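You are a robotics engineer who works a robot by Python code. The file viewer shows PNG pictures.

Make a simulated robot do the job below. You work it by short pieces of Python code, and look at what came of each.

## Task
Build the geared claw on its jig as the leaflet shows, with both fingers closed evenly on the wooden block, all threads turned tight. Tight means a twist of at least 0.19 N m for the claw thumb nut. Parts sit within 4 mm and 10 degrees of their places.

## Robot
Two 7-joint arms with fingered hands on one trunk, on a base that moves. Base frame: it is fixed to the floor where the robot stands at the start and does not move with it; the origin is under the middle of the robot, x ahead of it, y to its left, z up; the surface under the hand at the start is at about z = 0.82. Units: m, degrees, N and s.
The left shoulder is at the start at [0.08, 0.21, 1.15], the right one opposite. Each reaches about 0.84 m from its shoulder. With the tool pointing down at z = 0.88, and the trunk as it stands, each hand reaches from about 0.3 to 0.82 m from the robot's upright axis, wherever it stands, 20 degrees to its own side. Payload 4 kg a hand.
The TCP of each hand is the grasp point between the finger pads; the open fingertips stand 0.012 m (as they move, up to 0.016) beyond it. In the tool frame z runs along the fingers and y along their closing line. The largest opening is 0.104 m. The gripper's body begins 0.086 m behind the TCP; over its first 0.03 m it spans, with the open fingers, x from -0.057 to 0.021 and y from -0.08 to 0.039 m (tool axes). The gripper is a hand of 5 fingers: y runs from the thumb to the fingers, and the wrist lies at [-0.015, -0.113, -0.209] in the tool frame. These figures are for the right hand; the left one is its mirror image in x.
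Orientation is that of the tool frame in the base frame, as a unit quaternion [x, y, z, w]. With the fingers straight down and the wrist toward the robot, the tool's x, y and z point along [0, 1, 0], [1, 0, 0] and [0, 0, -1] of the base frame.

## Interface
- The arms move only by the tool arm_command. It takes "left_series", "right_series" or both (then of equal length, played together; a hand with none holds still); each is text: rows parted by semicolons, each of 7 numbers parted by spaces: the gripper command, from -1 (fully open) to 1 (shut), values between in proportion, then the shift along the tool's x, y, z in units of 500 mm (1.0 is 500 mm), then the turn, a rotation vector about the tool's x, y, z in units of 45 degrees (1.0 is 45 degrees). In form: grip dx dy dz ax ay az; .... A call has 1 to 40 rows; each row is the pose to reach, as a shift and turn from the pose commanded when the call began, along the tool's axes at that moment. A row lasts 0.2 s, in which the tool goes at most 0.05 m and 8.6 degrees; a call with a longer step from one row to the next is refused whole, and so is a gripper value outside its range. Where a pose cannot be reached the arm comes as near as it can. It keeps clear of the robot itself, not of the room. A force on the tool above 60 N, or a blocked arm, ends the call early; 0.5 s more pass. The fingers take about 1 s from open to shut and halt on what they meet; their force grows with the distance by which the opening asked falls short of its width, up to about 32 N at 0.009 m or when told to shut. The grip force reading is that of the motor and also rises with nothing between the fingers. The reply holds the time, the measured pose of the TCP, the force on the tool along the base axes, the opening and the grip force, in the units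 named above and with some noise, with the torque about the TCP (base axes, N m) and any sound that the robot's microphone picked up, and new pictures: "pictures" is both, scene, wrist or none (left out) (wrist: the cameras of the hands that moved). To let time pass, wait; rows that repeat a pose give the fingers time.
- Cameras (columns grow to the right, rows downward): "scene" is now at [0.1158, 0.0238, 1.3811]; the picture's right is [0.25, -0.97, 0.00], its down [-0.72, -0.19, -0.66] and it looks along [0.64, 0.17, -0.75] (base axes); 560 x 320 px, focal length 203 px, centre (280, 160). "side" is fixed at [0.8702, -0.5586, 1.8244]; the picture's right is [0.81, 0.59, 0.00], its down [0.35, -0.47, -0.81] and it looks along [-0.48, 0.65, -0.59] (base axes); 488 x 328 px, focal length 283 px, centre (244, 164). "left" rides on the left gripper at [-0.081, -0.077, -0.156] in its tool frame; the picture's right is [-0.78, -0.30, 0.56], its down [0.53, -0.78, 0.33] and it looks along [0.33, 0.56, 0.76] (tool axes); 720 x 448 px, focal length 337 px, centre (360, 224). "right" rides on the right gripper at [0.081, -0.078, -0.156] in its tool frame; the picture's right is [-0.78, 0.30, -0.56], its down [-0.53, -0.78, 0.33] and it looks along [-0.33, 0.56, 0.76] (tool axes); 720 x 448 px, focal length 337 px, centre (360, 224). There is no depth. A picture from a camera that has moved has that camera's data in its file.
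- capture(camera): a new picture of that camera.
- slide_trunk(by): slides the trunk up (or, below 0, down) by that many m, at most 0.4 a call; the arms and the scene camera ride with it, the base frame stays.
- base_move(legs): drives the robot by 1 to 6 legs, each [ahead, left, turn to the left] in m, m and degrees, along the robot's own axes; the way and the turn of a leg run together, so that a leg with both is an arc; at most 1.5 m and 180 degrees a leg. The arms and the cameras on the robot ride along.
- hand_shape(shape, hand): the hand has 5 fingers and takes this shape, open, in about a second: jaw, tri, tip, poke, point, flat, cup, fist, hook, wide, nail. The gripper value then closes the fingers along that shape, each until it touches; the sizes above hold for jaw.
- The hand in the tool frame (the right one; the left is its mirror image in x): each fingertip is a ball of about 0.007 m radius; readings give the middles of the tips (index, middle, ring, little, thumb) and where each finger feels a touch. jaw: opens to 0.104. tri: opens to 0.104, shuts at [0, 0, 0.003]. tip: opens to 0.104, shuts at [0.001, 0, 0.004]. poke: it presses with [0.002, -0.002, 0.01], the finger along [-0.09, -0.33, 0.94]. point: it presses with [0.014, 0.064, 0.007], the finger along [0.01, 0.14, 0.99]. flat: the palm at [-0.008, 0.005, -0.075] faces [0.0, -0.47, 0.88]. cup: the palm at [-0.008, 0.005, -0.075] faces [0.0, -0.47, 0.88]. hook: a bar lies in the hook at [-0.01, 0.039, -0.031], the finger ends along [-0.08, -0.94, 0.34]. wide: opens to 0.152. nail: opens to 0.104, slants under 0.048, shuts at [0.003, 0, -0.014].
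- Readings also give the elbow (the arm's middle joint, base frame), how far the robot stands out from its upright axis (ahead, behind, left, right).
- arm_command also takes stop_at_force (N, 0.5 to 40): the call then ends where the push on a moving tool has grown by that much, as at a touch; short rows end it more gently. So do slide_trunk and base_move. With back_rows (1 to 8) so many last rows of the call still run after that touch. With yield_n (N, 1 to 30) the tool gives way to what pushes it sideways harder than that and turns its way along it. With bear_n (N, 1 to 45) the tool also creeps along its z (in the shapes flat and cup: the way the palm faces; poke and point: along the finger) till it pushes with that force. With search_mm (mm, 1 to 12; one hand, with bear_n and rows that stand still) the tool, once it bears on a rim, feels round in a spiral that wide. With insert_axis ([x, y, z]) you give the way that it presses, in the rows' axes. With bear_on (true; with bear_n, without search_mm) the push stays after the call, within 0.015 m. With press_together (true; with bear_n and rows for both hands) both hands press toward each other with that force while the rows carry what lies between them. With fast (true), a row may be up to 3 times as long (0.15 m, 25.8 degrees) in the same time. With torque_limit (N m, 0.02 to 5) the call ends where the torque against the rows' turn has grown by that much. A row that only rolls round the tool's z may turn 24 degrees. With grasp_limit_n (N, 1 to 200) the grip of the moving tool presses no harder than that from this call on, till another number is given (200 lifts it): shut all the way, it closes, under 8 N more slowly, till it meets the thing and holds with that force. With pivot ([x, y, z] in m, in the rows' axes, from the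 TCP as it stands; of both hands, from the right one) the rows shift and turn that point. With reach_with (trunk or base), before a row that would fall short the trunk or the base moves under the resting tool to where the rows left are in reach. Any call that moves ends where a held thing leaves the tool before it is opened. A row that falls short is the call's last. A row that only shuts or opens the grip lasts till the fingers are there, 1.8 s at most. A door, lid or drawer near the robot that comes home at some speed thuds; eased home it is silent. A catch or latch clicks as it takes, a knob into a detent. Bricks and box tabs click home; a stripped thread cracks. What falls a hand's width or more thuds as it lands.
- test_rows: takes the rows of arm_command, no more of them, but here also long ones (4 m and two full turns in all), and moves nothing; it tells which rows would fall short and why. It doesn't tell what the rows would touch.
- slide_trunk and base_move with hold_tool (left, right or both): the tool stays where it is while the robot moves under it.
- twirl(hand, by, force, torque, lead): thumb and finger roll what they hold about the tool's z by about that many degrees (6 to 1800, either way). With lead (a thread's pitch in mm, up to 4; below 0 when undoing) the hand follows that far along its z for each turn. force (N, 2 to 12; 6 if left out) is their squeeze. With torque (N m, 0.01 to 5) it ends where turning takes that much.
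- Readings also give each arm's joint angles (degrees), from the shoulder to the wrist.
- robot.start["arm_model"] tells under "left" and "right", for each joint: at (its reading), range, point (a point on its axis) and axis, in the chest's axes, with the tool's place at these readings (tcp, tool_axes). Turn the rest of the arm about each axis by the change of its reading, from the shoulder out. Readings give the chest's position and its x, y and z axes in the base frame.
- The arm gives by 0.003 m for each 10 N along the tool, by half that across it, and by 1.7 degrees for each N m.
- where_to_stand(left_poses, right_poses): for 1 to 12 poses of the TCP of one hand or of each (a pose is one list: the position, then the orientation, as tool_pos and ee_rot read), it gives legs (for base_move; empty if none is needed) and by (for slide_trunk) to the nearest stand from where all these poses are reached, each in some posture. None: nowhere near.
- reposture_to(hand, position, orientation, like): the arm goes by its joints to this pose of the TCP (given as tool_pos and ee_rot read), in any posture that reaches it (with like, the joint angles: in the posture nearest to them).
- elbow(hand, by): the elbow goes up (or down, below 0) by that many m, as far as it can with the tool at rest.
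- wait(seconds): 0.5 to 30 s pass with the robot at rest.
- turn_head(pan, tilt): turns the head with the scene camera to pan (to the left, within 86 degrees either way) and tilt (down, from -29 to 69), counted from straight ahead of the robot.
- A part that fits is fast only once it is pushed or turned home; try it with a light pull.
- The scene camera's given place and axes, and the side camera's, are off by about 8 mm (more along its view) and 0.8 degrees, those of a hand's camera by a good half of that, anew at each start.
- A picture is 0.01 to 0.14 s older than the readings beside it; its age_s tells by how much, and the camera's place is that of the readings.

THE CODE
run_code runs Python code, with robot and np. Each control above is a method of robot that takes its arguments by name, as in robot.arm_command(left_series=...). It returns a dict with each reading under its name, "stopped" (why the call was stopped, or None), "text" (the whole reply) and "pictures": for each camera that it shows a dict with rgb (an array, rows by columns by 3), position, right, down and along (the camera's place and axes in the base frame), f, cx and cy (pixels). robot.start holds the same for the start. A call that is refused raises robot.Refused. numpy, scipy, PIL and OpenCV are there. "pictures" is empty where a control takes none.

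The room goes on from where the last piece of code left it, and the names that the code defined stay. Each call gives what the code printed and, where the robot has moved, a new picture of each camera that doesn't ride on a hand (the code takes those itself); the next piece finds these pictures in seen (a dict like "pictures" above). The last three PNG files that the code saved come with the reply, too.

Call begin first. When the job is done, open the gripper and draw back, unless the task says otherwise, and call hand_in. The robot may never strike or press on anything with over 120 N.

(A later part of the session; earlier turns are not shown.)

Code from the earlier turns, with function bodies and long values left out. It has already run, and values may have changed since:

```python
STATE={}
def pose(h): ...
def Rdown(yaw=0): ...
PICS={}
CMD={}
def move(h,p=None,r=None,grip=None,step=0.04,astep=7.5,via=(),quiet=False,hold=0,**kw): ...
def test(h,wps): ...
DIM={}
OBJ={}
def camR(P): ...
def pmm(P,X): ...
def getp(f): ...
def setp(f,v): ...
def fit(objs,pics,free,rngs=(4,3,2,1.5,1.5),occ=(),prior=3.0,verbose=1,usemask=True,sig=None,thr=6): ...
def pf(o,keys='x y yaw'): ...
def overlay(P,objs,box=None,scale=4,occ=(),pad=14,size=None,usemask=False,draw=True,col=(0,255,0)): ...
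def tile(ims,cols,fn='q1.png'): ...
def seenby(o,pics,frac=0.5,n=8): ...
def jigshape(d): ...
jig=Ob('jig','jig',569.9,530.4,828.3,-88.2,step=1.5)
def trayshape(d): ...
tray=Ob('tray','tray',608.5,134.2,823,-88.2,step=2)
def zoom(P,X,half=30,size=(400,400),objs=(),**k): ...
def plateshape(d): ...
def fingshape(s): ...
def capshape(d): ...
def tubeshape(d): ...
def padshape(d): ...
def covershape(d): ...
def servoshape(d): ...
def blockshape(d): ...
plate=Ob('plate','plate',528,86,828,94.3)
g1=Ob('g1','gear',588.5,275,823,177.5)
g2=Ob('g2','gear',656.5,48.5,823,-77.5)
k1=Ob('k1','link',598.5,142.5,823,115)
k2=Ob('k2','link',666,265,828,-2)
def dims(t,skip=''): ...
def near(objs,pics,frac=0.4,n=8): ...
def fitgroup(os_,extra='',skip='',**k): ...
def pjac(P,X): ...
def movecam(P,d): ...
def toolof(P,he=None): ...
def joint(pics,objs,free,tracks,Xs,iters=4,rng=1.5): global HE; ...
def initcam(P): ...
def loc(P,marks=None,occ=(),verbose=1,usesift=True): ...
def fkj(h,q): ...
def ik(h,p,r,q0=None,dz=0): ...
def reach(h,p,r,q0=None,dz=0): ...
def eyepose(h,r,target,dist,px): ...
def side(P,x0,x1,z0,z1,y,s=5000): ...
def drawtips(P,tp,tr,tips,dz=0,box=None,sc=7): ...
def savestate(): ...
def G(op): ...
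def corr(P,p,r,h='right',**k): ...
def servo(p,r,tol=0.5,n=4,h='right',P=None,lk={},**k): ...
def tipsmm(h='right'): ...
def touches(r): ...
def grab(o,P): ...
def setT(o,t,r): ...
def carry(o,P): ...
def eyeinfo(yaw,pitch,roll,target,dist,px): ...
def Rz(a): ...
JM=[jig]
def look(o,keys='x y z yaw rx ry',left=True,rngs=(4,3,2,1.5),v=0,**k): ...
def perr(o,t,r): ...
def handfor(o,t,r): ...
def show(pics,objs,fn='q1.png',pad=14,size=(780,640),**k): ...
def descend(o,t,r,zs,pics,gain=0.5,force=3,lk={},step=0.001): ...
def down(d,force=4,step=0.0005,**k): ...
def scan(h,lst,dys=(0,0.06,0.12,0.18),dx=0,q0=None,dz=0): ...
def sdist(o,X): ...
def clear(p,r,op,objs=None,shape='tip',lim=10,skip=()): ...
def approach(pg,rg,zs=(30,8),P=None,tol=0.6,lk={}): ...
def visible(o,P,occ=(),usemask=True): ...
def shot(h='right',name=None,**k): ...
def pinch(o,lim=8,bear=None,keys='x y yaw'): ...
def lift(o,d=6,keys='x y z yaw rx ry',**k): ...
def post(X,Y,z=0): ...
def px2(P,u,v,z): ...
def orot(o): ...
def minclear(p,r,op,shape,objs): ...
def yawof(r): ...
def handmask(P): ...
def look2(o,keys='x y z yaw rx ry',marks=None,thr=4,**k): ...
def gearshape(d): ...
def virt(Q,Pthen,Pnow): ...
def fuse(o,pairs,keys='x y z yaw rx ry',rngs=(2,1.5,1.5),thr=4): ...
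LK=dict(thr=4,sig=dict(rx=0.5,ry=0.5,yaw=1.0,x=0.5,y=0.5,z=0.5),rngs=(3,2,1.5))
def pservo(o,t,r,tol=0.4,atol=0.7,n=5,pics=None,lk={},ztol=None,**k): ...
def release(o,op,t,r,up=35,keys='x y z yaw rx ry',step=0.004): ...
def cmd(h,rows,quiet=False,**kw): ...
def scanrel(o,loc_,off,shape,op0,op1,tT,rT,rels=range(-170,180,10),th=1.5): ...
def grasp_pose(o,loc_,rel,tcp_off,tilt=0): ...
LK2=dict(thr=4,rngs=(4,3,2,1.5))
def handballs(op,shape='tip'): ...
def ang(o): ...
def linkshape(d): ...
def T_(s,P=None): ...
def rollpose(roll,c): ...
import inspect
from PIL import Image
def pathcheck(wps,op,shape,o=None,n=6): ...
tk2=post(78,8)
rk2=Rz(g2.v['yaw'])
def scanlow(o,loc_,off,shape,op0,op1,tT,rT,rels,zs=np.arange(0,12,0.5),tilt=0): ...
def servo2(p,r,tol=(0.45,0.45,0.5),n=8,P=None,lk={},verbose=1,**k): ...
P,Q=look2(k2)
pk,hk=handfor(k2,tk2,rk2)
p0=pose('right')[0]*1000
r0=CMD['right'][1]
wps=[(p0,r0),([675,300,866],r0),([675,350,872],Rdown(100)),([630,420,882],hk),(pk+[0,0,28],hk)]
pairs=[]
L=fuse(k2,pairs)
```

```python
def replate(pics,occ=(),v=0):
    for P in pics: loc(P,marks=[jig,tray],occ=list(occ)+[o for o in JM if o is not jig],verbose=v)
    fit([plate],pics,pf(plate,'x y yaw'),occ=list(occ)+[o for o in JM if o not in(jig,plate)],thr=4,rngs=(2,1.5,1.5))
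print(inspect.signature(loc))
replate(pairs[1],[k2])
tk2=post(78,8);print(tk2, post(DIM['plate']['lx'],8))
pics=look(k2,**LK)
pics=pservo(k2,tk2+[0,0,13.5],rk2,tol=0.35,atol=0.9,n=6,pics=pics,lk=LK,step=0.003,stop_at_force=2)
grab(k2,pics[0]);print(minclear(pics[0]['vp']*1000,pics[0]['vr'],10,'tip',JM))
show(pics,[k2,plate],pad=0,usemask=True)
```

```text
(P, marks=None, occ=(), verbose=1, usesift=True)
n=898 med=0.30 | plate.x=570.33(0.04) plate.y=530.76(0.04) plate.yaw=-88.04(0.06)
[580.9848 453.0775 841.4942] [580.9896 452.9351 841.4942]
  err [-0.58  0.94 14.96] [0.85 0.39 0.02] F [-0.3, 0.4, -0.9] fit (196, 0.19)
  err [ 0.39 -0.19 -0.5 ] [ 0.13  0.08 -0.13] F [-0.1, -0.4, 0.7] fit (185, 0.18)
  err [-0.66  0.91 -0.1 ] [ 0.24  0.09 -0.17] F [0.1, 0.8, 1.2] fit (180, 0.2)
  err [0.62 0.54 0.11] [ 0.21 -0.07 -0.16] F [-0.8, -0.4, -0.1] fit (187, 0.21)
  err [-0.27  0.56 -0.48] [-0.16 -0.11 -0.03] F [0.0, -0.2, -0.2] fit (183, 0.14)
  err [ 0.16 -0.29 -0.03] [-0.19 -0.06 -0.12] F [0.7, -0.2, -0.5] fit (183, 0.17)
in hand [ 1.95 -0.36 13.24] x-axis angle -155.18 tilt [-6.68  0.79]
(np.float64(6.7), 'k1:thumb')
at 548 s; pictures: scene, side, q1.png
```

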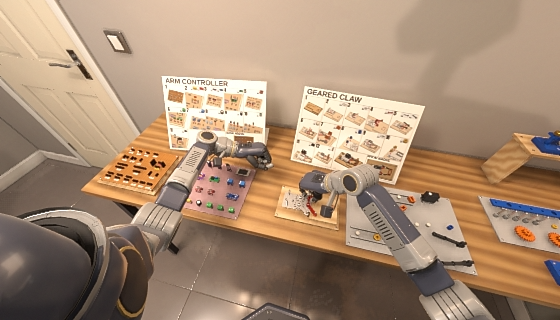

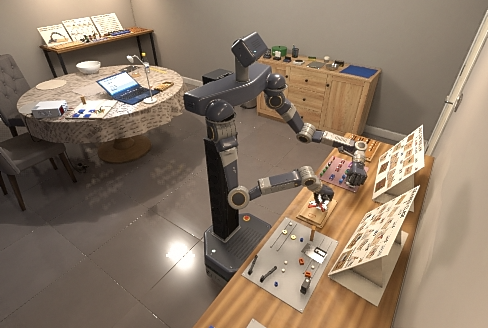

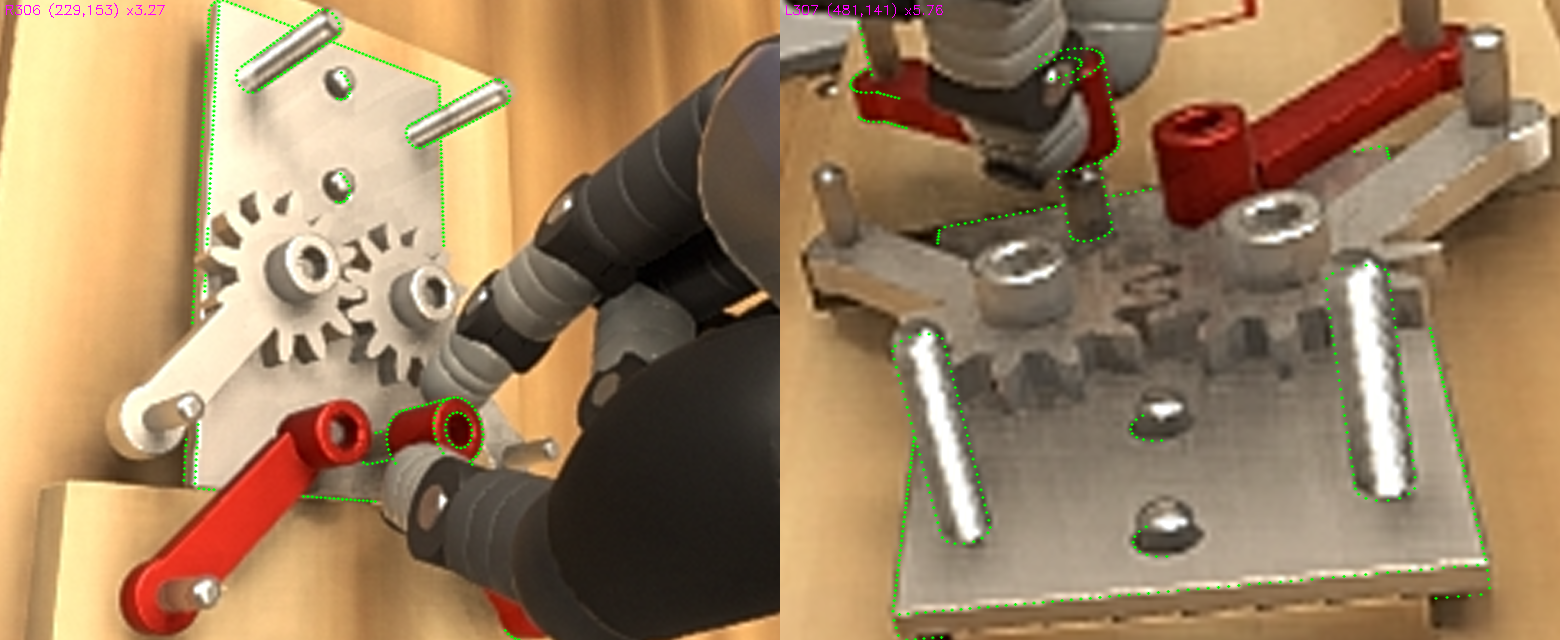

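```python
pics=descend(k2,tk2,rk2,[10.5,8.3,6.8],pics,gain=0.3,force=2.5,lk=LK)
grab(k2,pics[0]);print(minclear(pics[0]['vp']*1000,pics[0]['vr'],10,'tip',JM),minclear(pics[0]['vp']*1000,pics[0]['vr'],15,'tip',JM),STATE['right_opening'])
show(pics,[k2],pad=30,usemask=True)
```

```text
z 10.5 err [-0.36 -0.56 10.5 ] [-0.32 -0.19 -0.18] F [-0.2, -0.2, 0.5] T [0.0, 0.02, 0.03] []
  z 8.3 err [-0.52 -0.78 10.25] [-0.12 -0.38  0.06] F [0.1, 0.2, 1.3] T [0.03, -0.01, -0.05] []
  z 6.8 err [-0.54 -0.54  6.15] [-0.09 -0.35  0.17] F [0.2, 0.7, -0.6] T [0.01, -0.02, -0.03] []
in hand [ 1.87  0.34 13.17] x-axis angle -155.04 tilt [-6.22  0.79]
(np.float64(0.0), 'g2:inail') (np.float64(0.1), 'g2:inail') 0.0089
at 551 s; pictures: scene, side, q1.png
```

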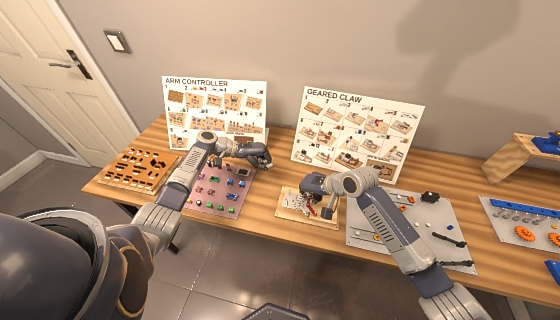

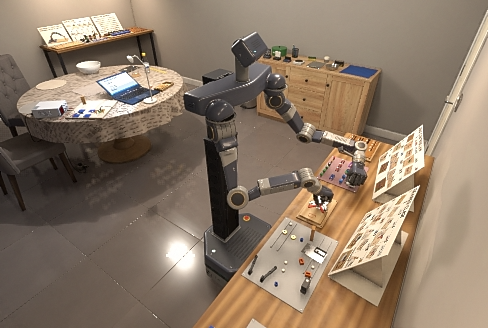

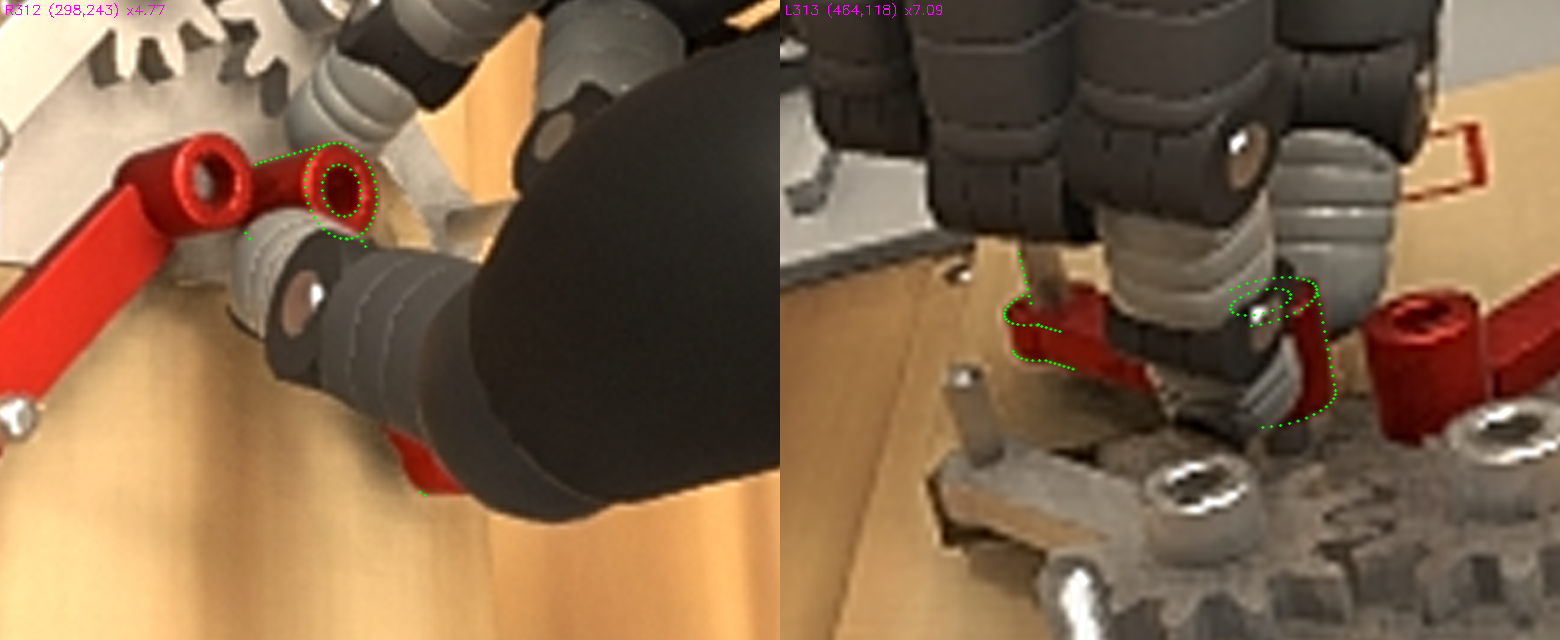

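```python
move('right',grip=G(15),hold=3,quiet=True)
move('right',CMD['right'][0]+[0,0,0.010],step=0.002,quiet=True)
move('right',CMD['right'][0]+[0,0,0.03],step=0.01,quiet=True)
move('right',[0.600,0.45,0.905],Rdown(90),step=0.02,hold=1,quiet=True)
k2.v.update(x=tk2[0],y=tk2[1],z=tk2[2]+0.3,rx=0,ry=0)
if k2 not in JM: JM.append(k2)
def survey(extra=(),v=1,showit=True,keysg='x y yaw'):
    mv=[o for o in JM if o is not jig]
    P=shot(occ=mv+list(extra),marks=[jig,tray],verbose=0);Q=shot('left',marks=[jig,tray],occ=mv+list(extra),verbose=0)
    fit([plate],[P,Q],pf(plate,'x y yaw'),occ=[o for o in mv if o is not plate]+list(extra),thr=4,rngs=(2,1.5,1.5),verbose=v)
    for o in (g1,g2,k1,k2):
        fit([o],[P,Q],pf(o,keysg),rngs=(6,4,3,2,1.5) if o in(k1,k2) else (2.5,2,1.5),occ=[q for q in mv if q is not o]+list(extra),thr=4,verbose=v)
    print('angles g1 %.2f k1 %.2f | g2 %.2f k2 %.2f'%(ang(g1),ang(k1),ang(g2),ang(k2)))
    print('pin gaps near %.2f far %.2f'%(np.linalg.norm((g1.w(40,0,0)-k1.w(40,0,0))[:2]),np.linalg.norm((g2.w(40,0,0)-k2.w(40,0,0))[:2])))
    if showit: show([P,Q],mv,pad=10,usemask=True)
    return [P,Q]
pics=survey()
fit([k2],pics,pf(k2,'z rx ry'),occ=[plate,g1,g2,k1],thr=4,rngs=(2,1.5))
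```

```text
n=811 med=0.30 | plate.x=570.37(0.04) plate.y=530.75(0.06) plate.yaw=-88.49(0.07)
n=716 med=0.24 | g1.x=556.65(0.04) g1.y=482.31(0.05) g1.yaw=-129.17(0.10)
n=707 med=0.24 | g2.x=586.52(0.05) g2.y=483.14(0.05) g2.yaw=-46.70(0.13)
n=499 med=0.26 | k1.x=564.80(0.06) k1.y=452.39(0.07) k1.yaw=-133.39(0.14)
n=499 med=0.18 | k2.x=580.22(0.06) k2.y=452.50(0.07) k2.yaw=-44.28(0.17)
angles g1 -40.69 k1 -44.90 | g2 41.79 k2 44.21
pin gaps near 28.61 far 29.90
n=499 med=0.15 | k2.z=841.89(0.08) k2.rx=0.11(0.27) k2.ry=-0.19(0.24)
at 556 s; pictures: scene, side, q1.png
```

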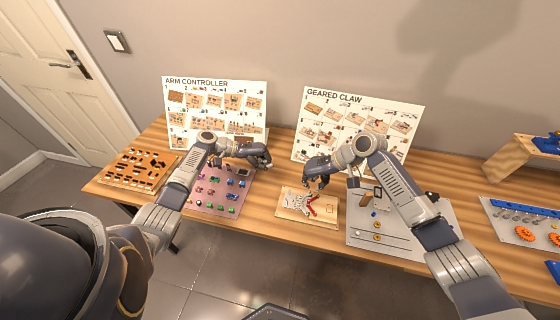

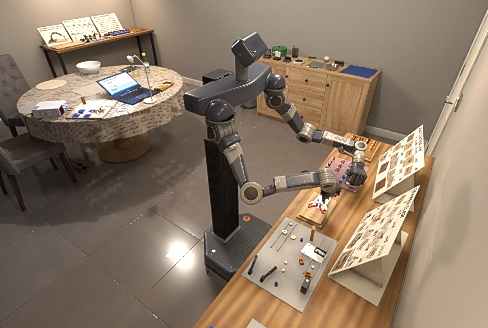

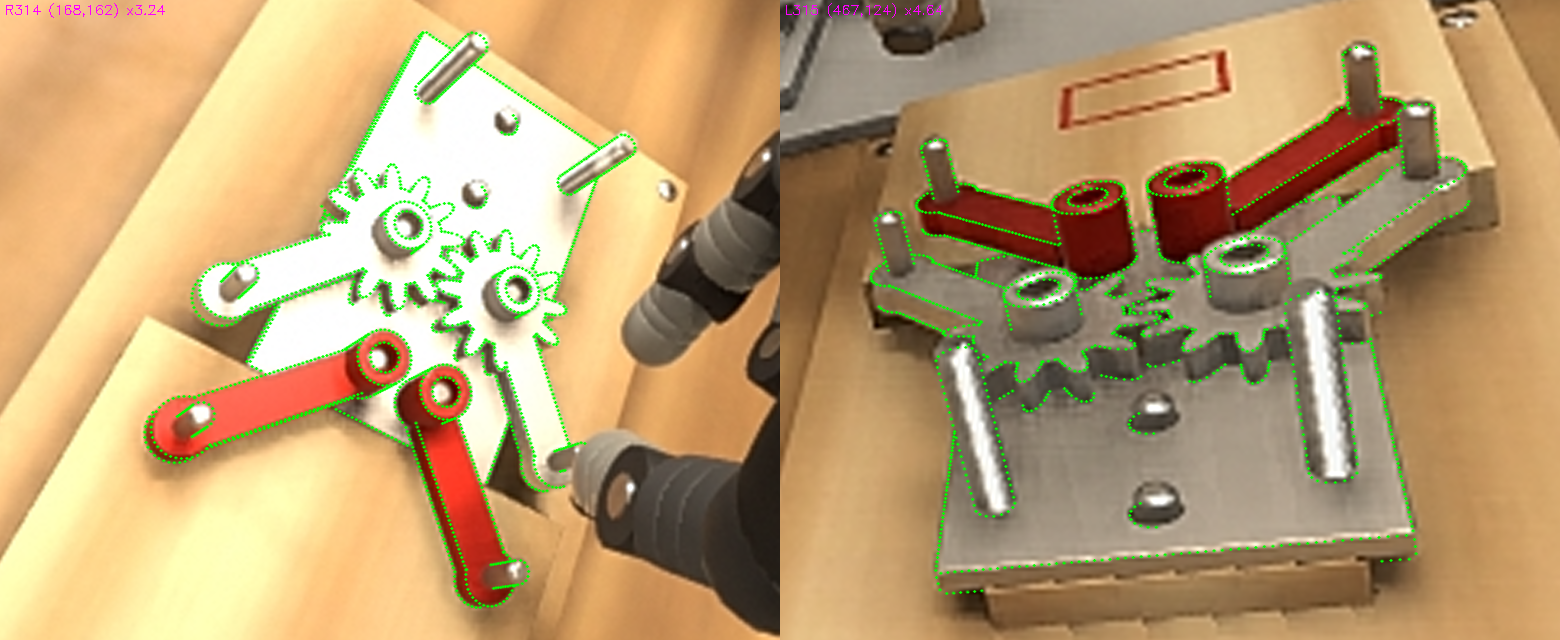

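```python
k2.v.update(z=841.85,rx=0,ry=0);k1.v.update(z=841.85)
print(list(PICS)[:45])
f1=OBJ['f1'];f2=OBJ['f2']
def vis(P,X):
    d=np.array(X)/1000-P['position'];z=d@P['along'];u=P['cx']+P['f']*(d@P['right'])/z;v=P['cy']+P['f']*(d@P['down'])/z
    return u,v,z
for n,P in PICS.items():
    try:
        a=vis(P,f1.w(35,0,5));b=vis(P,f2.w(35,0,5))
    except Exception as e: print(n,e);continue
    s=''
    for nm,(u,v,z) in (('f1',a),('f2',b)):
        if z>0 and z<0.33 and 30<u<690 and 30<v<420: s+=' %s(%d,%d,%.2f)'%(nm,u,v,z)
    if s: print(n,s,end=' ; ')
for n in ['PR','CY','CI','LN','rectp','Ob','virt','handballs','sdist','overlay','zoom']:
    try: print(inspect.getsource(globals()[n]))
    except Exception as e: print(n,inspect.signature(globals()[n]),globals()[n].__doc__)
```

```text
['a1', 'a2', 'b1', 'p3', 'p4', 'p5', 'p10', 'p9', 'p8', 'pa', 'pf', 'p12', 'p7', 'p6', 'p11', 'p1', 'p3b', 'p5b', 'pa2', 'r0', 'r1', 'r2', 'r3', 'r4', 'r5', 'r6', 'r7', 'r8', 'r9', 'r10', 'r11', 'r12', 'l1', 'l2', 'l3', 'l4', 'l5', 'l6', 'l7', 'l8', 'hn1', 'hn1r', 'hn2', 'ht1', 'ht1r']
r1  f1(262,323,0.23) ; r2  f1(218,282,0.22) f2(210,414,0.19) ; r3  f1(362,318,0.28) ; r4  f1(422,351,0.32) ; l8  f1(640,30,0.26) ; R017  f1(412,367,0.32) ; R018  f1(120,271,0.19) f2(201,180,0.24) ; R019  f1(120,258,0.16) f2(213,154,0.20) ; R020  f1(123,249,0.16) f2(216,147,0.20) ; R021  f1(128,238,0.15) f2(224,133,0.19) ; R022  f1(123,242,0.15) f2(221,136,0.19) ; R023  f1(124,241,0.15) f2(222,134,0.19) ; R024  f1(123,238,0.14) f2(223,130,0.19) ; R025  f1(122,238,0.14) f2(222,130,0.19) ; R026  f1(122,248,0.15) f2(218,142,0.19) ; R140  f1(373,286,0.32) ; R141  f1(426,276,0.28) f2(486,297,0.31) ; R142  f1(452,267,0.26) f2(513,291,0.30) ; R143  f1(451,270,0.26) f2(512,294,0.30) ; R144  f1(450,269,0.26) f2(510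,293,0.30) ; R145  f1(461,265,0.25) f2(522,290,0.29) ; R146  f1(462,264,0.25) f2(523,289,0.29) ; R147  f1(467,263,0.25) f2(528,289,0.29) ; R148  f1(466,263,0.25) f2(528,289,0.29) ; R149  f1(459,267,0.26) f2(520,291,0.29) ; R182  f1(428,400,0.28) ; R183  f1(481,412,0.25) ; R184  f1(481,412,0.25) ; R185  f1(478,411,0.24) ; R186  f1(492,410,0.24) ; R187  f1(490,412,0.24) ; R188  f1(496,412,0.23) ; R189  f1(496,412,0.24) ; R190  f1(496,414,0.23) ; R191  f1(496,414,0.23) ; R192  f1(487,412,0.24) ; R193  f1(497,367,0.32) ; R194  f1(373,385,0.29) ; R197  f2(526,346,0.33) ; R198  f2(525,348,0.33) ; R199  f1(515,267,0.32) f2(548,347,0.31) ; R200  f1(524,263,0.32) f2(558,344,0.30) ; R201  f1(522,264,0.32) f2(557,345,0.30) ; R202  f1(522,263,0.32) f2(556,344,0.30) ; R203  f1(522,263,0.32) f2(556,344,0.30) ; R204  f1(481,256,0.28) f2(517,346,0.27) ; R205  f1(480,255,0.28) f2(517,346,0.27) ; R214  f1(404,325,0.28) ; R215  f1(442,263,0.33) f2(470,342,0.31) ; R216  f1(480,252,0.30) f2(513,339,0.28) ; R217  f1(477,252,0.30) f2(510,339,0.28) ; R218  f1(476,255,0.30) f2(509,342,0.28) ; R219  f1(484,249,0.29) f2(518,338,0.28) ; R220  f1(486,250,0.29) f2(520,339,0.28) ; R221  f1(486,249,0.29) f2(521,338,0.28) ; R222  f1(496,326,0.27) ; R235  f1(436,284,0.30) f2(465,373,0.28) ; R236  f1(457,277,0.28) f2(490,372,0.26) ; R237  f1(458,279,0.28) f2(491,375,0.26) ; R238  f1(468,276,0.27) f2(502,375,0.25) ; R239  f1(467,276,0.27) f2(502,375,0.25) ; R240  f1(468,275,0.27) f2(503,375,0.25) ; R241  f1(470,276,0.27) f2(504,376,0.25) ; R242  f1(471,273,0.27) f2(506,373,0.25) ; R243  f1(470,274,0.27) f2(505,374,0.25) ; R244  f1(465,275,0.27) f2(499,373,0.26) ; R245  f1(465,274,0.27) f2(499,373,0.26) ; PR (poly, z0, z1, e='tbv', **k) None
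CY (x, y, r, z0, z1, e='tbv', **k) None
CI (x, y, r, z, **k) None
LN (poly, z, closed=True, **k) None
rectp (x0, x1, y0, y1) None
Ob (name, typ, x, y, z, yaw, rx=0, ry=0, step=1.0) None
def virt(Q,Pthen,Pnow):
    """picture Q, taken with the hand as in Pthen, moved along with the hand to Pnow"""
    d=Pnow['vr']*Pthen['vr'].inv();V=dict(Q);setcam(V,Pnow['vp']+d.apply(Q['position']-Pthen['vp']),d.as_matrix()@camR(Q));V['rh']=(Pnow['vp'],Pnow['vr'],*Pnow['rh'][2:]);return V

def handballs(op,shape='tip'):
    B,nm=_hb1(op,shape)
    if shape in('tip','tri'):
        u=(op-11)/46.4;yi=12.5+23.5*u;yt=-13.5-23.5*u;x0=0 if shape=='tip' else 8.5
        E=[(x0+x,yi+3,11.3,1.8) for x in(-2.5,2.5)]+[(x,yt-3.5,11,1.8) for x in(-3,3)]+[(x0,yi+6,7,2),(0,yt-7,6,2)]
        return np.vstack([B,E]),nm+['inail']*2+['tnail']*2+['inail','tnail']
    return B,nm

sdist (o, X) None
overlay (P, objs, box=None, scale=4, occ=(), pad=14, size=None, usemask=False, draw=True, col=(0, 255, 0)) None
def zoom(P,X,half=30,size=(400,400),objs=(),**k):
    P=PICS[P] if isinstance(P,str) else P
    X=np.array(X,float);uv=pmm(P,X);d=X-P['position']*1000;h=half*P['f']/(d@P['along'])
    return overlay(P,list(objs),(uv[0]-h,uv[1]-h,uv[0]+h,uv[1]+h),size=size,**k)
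at 556 s; pictures: none, as the robot has not moved
```

```python
def gap(g,k): return np.linalg.norm((g.w(40,0,0)-k.w(40,0,0))[:2])
def wantyaw(g,k,D=30.81):
    y0=k.v['yaw'];ys=np.linspace(y0-8,y0+8,321);d=[]
    for y in ys: k.v['yaw']=y;d.append(abs(gap(g,k)-D))
    k.v['yaw']=y0;return ys[int(np.argmin(d))]
def pinpose(g,k,psi):
    y0=k.v['yaw'];k.v['yaw']=wantyaw(g,k);X=k.w(40,0,0);k.v['yaw']=y0;X[2]=857.6
    r=Rdown(psi);return X-r.apply([0.6,0,3.6]),r
pg,rg=pinpose(g2,k2,44);print(pg,wantyaw(g2,k2),minclear(pg,rg,16,'tip',JM))
move('right',(pg+[0,0,30])/1000,rg,grip=G(14),step=0.02,quiet=True,hold=1)
LKJ=dict(marks=[jig,tray,plate,g1,g2],occ=[k1,k2])
P=servo2(pg+[0,0,12],rg,tol=(0.8,0.8,1),lk=LKJ,step=0.004)
P=servo2(pg,rg,tol=(0.35,0.35,0.7),P=P,lk=LKJ)
Q=shot('left',marks=JM,verbose=0)
show([P,Q],[k2],pad=30,usemask=True)
```

```text
[608.4894 423.3515 861.2   ] -45.87657138505706 (np.float64(4.7), 'k2:index')
servo2 2 err [ 0.05 -0.7   0.36] [0.16 0.02 0.21] F [-0.2, 0.1, 0.5]
servo2 4 err [-0.06 -0.2   0.01] [ 0.08 -0.14 -0.14] F [-0.2, 0.2, 0.6]
at 564 s; pictures: scene, side, q1.png
```

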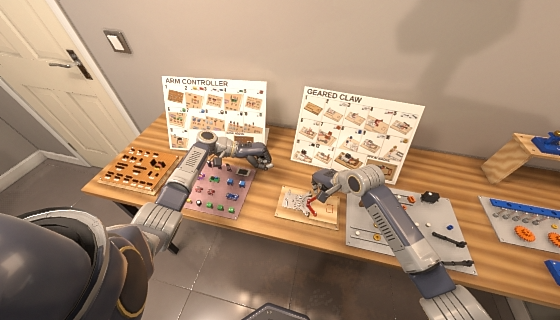

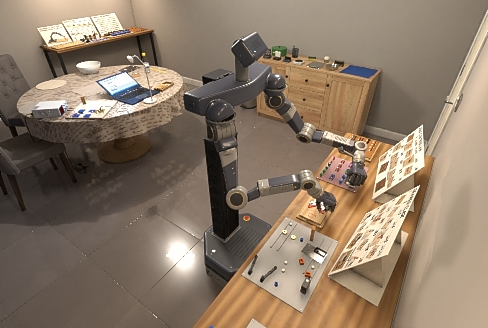

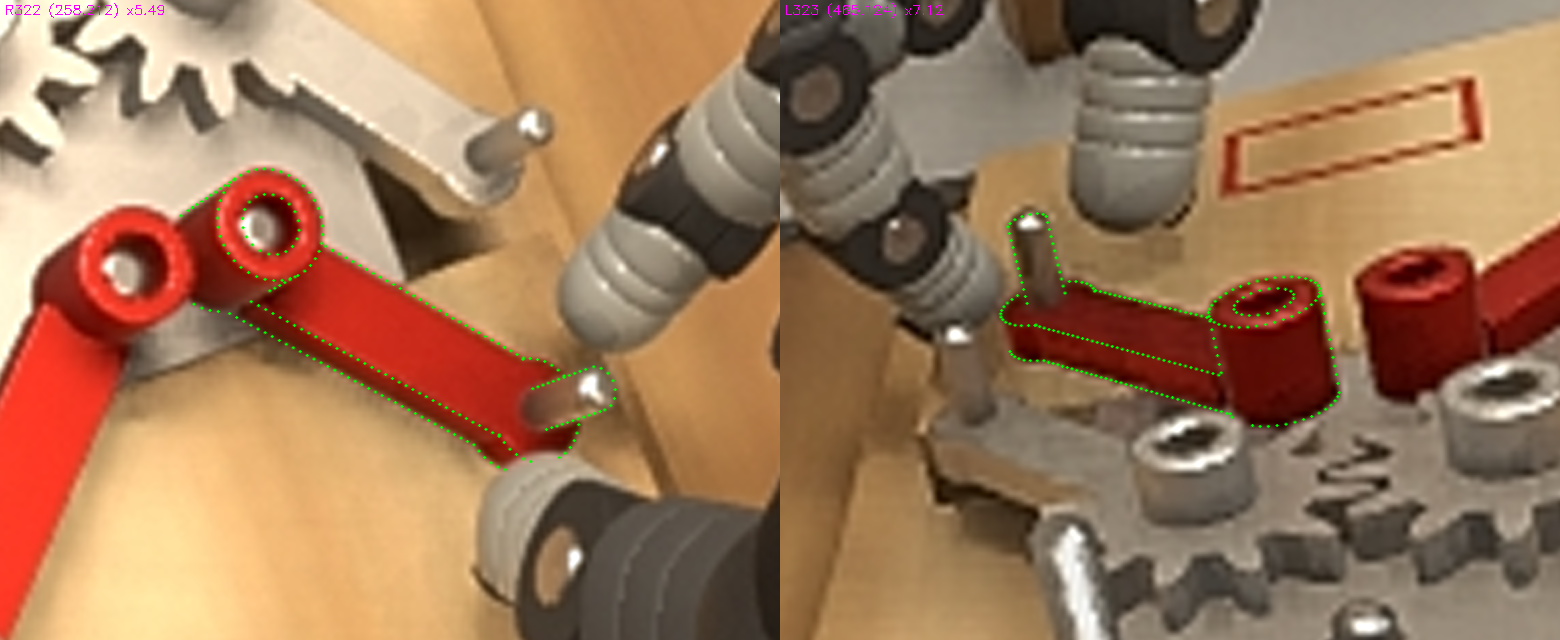

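```python
move('right',grip=G(9),hold=2,quiet=True,grasp_limit_n=3)
r=move('right',grip=G(4),hold=3,grasp_limit_n=3);print(tipsmm(),touches(r))
P=shot(verbose=0,**LKJ);Q=shot('left',marks=[jig,tray,plate,g1,g2],occ=[k1,k2],verbose=0)
fit([k2],[P,Q],pf(k2,'x y yaw'),occ=[k1,g1,g2],thr=4);print(gap(g2,k2), P['vr'].inv().apply(k2.w(40,0,16)-P['vp']*1000))
show([P,Q],[k2],pad=30,usemask=True)
```

```text
R t=567 p=[0.6079 0.4238 0.8601] yaw=43.7 z=[ 0.002 -0.001 -1.   ] F=[-0.3, 0.1, -0.5] T=[-0.03, 0.0, -0.01] op=0.0065 gf=2.4
[[1.4, 9.2, 3.4], [-7.5, -2.5, -53.0], [0.7, -7.4, 3.1]] ['right_touch: [[-0.0002, 0.0025, 0.0028], -, -, -, [0.0004, -0.0017, 0.0034]]']
n=419 med=0.18 | k2.x=580.80(0.07) k2.y=452.61(0.07) k2.yaw=-44.80(0.17)
29.994150441548285 [-0.0391  0.7691  3.4614]
at 567 s; pictures: scene, side, q1.png
```

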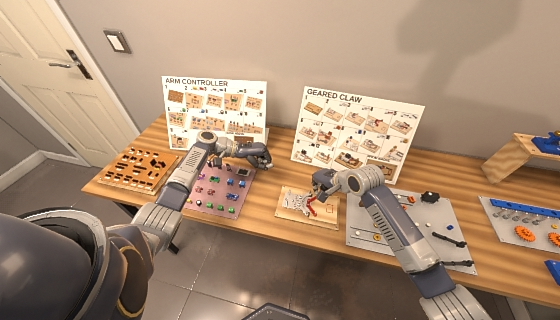

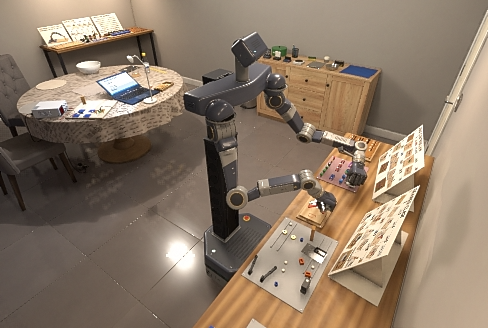

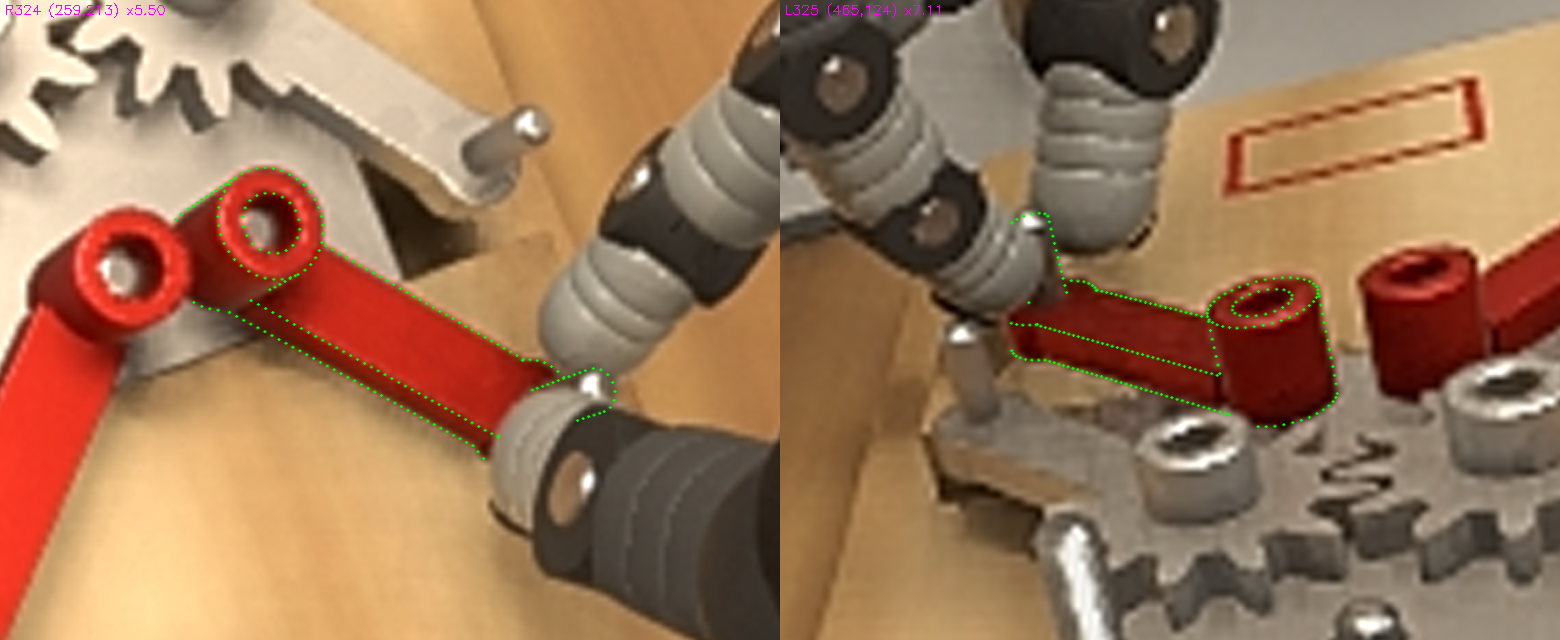

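```python
def setlink(g,k,D=30.81,tol=0.2,n=6):
    oth=[o for o in JM if o not in(k,jig,plate)]
    for i in range(n+1):
        P=shot(verbose=0,marks=[jig,tray,plate],occ=[k1,k2,g1,g2]);Q=shot('left',marks=[jig,tray,plate],occ=[k1,k2,g1,g2],verbose=0)
        fit([k,g],[P,Q],pf(k,'x y yaw')+pf(g,'x y yaw'),occ=[o for o in oth if o is not g],thr=4,verbose=0,rngs=(3,2,1.5))
        print('gap %.2f'%gap(g,k),'ang %.2f %.2f'%(ang(g),ang(k)),STATE['right_force'])
        if abs(gap(g,k)-D)<tol or i==n: break
        a=k.w(40,0,0);y0=k.v['yaw'];k.v['yaw']=wantyaw(g,k,D);b=k.w(40,0,0);k.v['yaw']=y0
        move('right',CMD['right'][0]+0.8*(b-a)/1000,step=0.001,hold=1,quiet=True,stop_at_force=3)
    return [P,Q]
pics=setlink(g2,k2)
move('right',grip=G(14),hold=2,quiet=True)
move('right',CMD['right'][0]+[0,0,0.018],step=0.004,quiet=True,hold=1)
pics=setlink(g2,k2,n=0)
show(pics,[k2,g2],pad=20,usemask=True)
```

```text
gap 29.99 ang 41.64 43.68 [-0.3, 0.1, -0.5]
gap 29.98 ang 41.67 43.87 [-0.4, -0.1, 0.5]
gap 31.60 ang 41.88 41.31 [0.0, 0.9, 0.4]
gap 31.64 ang 42.03 41.35 [0.2, 0.7, 0.3]
gap 31.33 ang 42.04 41.92 [-1.9, 0.8, 1.1]
gap 30.43 ang 42.02 43.37 [-1.2, 1.3, 0.9]
gap 30.26 ang 42.03 43.69 [-1.1, 1.1, 0.0]
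gap 30.54 ang 42.06 43.29 [1.0, -1.1, 0.1]
at 574 s; pictures: scene, side, q1.png
```

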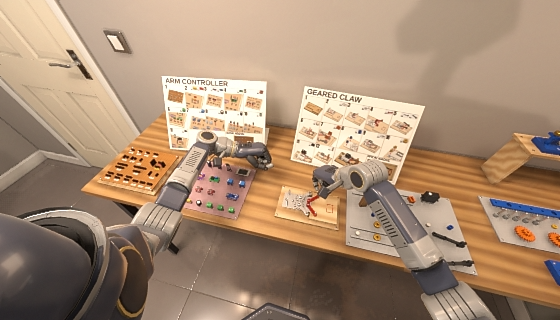

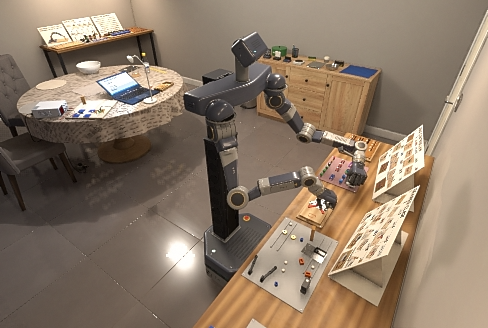

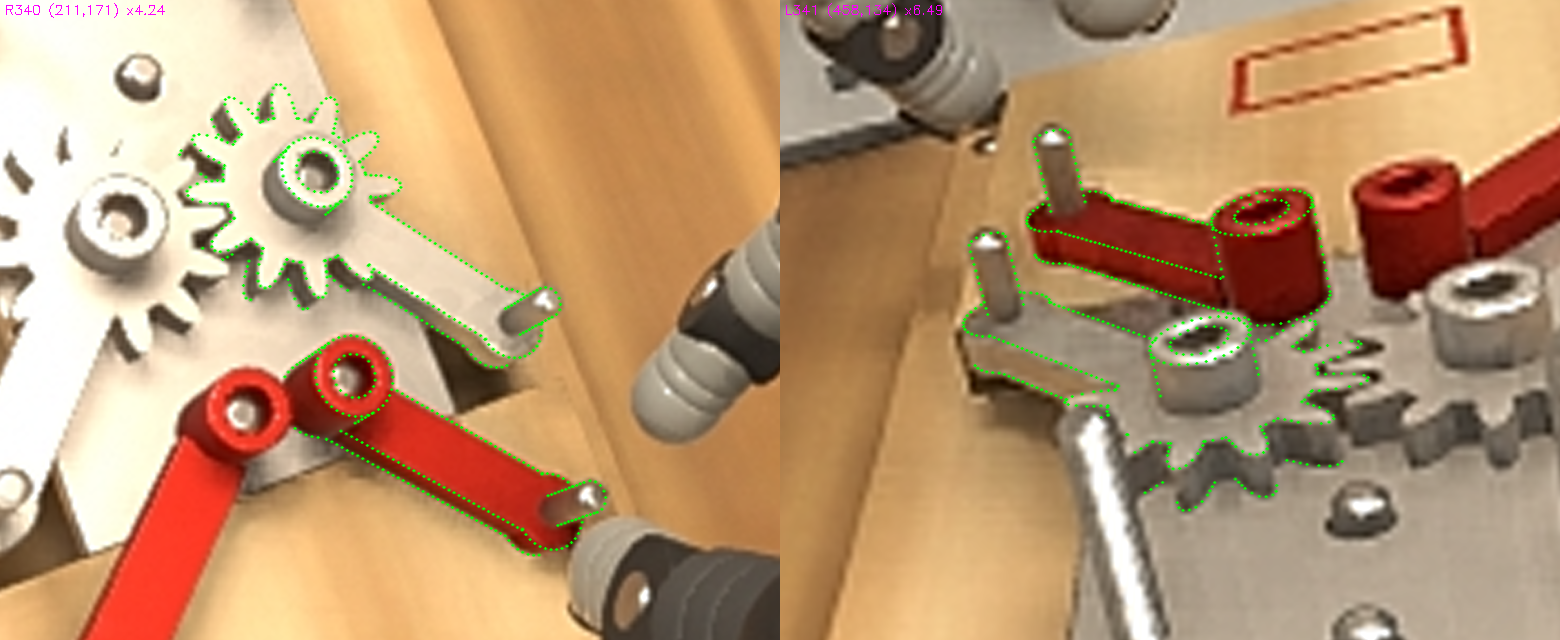

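```python
pics=survey(showit=False,v=0)
psi=128
X=k1.w(40,0,0);X[2]=857.6;rg=Rdown(psi);pg=X-rg.apply([0.6,0.2,3.6]);print(pg,minclear(pg,rg,16,'tip',JM))
p0=pose('right')[0]*1000;r0=CMD['right'][1]
wps=[(p0,r0),(p0+[0,0,12],r0),(pg+[0,0,28],rg)]
pathcheck(wps,14,'tip');print(test('right',[(np.array(p)/1000,r) for p,r in wps[1:]]+[(pg/1000,rg)]))
for p,r in wps[1:]: move('right',np.array(p)/1000,r,step=0.02,quiet=True)
P=servo2(pg+[0,0,12],rg,tol=(0.8,0.8,1),lk=LKJ,step=0.004)
P=servo2(pg,rg,tol=(0.5,0.5,0.7),P=P,lk=LKJ)
move('right',grip=G(9),hold=2,quiet=True,grasp_limit_n=3)
r=move('right',grip=G(4),hold=3,grasp_limit_n=3);print(tipsmm(),touches(r))
pics=setlink(g1,k1,tol=0.25,n=8)
show(pics,[k1,g1],pad=20,usemask=True)
```

```text
angles g1 -40.58 k1 -45.35 | g2 41.72 k2 42.95
pin gaps near 28.37 far 30.54
[537.999  423.4457 861.2   ] (np.float64(4.6), 'g1:index')
[609. 423. 890.] 44 hand (np.float64(11.8), 'k2:index') part (99, '')
[538. 423. 889.] 128 hand (np.float64(19.7), 'g1:inail') part (99, '')
every row is in reach
right fingertips at the last pose, as now bent (base frame): [[0.528, 0.434, 0.858], [0.545, 0.426, 0.909], [0.561, 0.432, 0.917], [0.571, 0.438, 0.924], [0.546, 0.412, 0.859]]
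servo2 2 err [-0.02 -0.42  0.68] [0.05 0.09 0.1 ] F [-0.3, -0.1, 0.7]
servo2 3 err [-0.23  0.46  0.31] [0.04 0.08 0.12] F [0.4, 0.0, 0.2]
R t=586 p=[0.5365 0.4234 0.8614] yaw=128.2 z=[-0.002 -0.001 -1.   ] F=[0.2, 0.3, 0.1] T=[0.01, 0.0, 0.01] op=0.0061 gf=3.2
[[0.6, 8.5, 3.6], [-9.3, -3.8, -51.7], [0.0, -8.7, 1.8]] ['right_touch: [[0.0003, 0.002, 0.0028], -, -, -, [-0.0002, -0.0032, 0.0038]]']
gap 28.53 ang -40.45 -45.73 [0.2, 0.3, 0.1]
gap 30.52 ang -40.81 -42.02 [0.3, 0.4, -1.1]
gap 30.65 ang -40.83 -41.93 [0.1, 0.3, 0.4]
at 588 s; pictures: scene, side, q1.png
```

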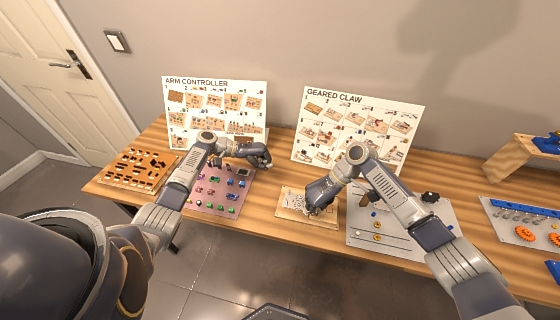

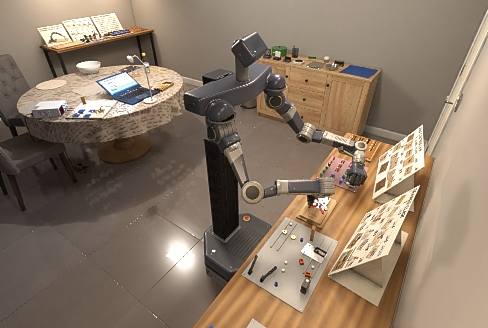

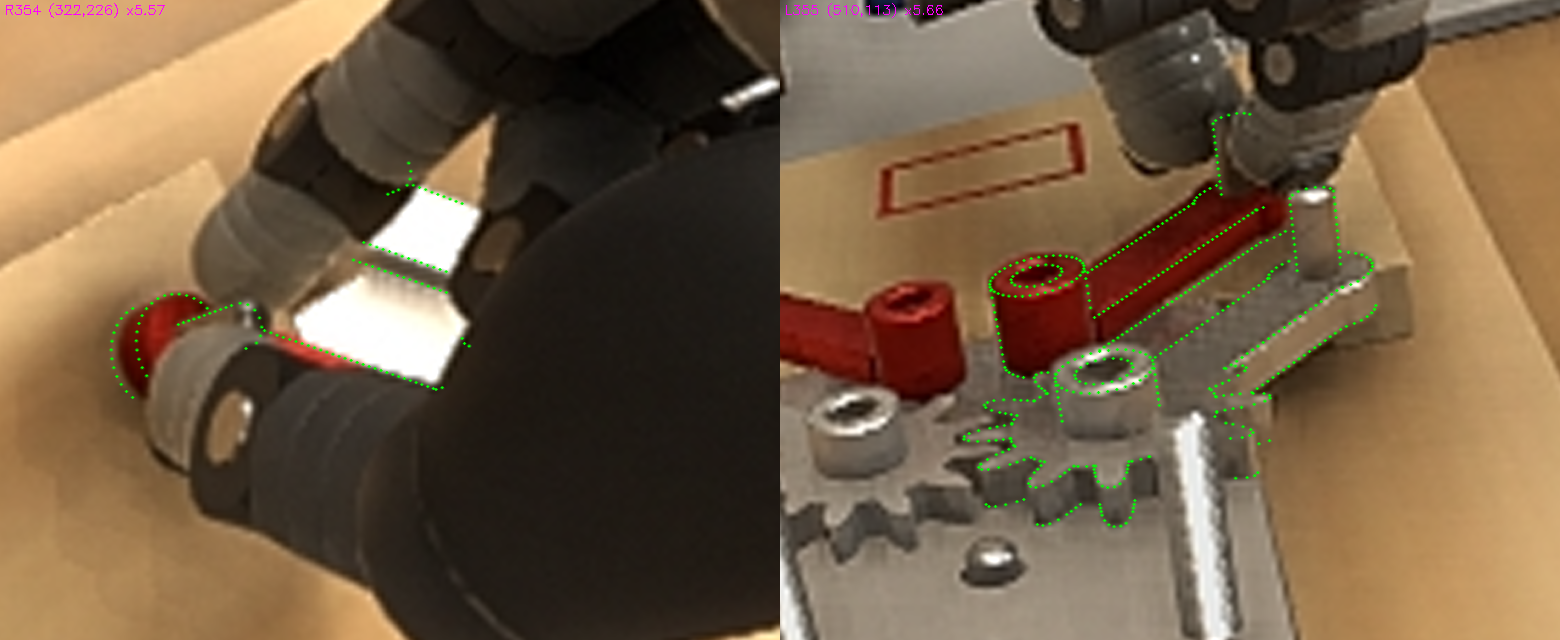

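```python
move('right',grip=G(14),hold=2,quiet=True)
move('right',CMD['right'][0]+[0,0,0.018],step=0.004,quiet=True)
move('right',[0.600,0.44,0.905],Rdown(90),step=0.02,hold=1,quiet=True)
pics=survey()
savestate()
```

```text
n=813 med=0.31 | plate.x=570.30(0.04) plate.y=530.67(0.06) plate.yaw=-88.39(0.07)
n=712 med=0.24 | g1.x=556.68(0.04) g1.y=482.26(0.05) g1.yaw=-128.96(0.10)
n=727 med=0.25 | g2.x=586.56(0.05) g2.y=483.21(0.05) g2.yaw=-46.74(0.13)
n=501 med=0.26 | k1.x=564.37(0.06) k1.y=452.15(0.07) k1.yaw=-129.76(0.14)
n=501 med=0.17 | k2.x=580.72(0.06) k2.y=452.51(0.07) k2.yaw=-44.64(0.17)
angles g1 -40.57 k1 -41.37 | g2 41.64 k2 43.75
pin gaps near 30.64 far 30.06
at 592 s; pictures: scene, side, q1.png
```

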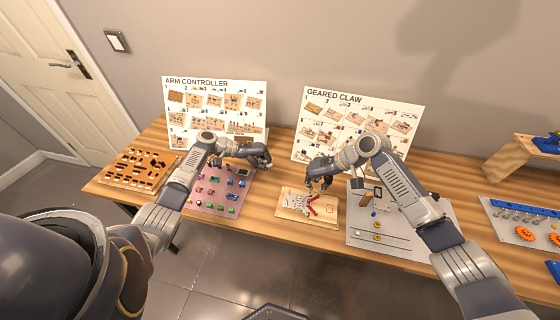

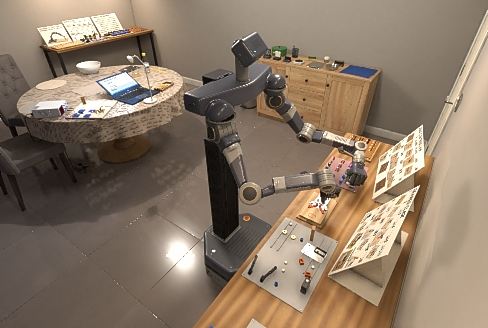

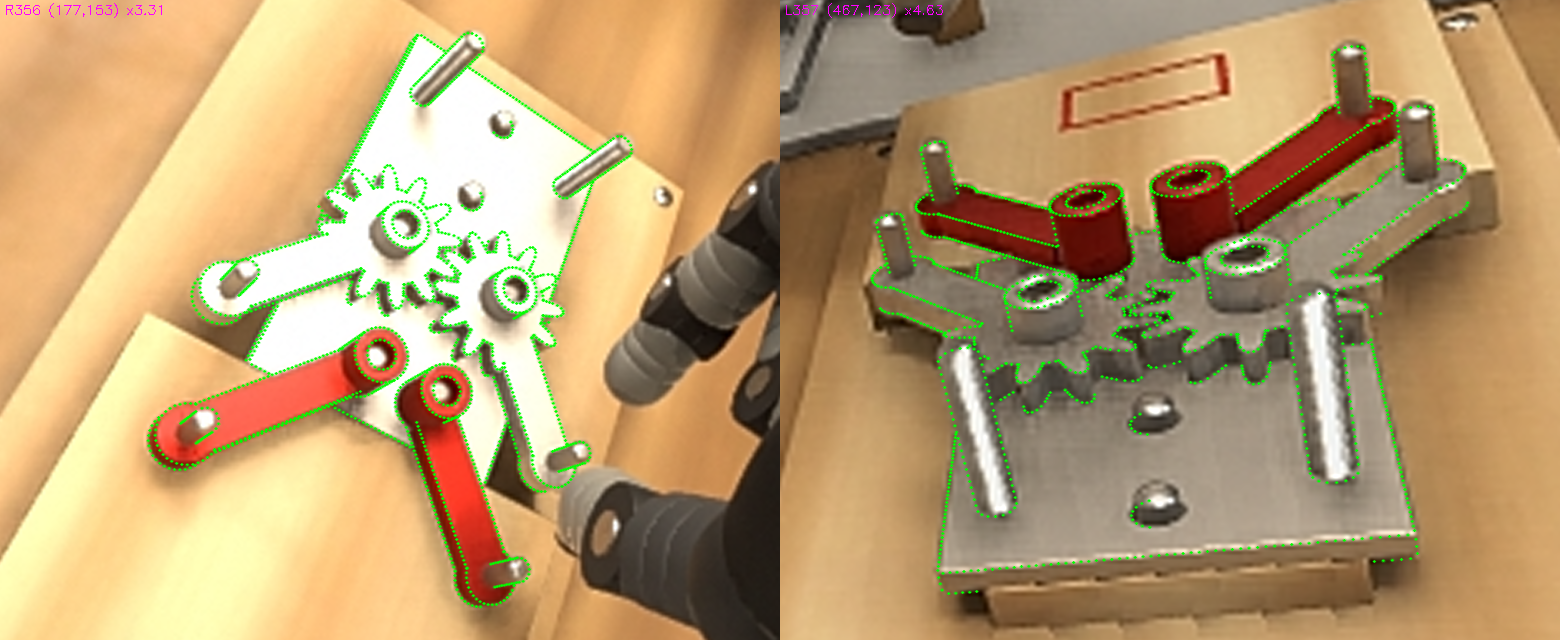

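```python
def bright(im,g=0.6):
    a=np.asarray(im).astype(float)/255;return Image.fromarray((a**g*255).astype(np.uint8))
ims=[zoom(n,f.w(40,0,5),half=52,size=(520,520)) for f,ns in((f1,['R025','r1','r2']),(f2,['R025','R018','r2'])) for n in ns]
print(type(ims[0]))
tile([bright(i) if isinstance(i,Image.Image) else (255*(i/255.)**0.6).astype(np.uint8) for i in ims],3)
```

```text
<class 'numpy.ndarray'>
at 592 s; pictures: q1.png
```

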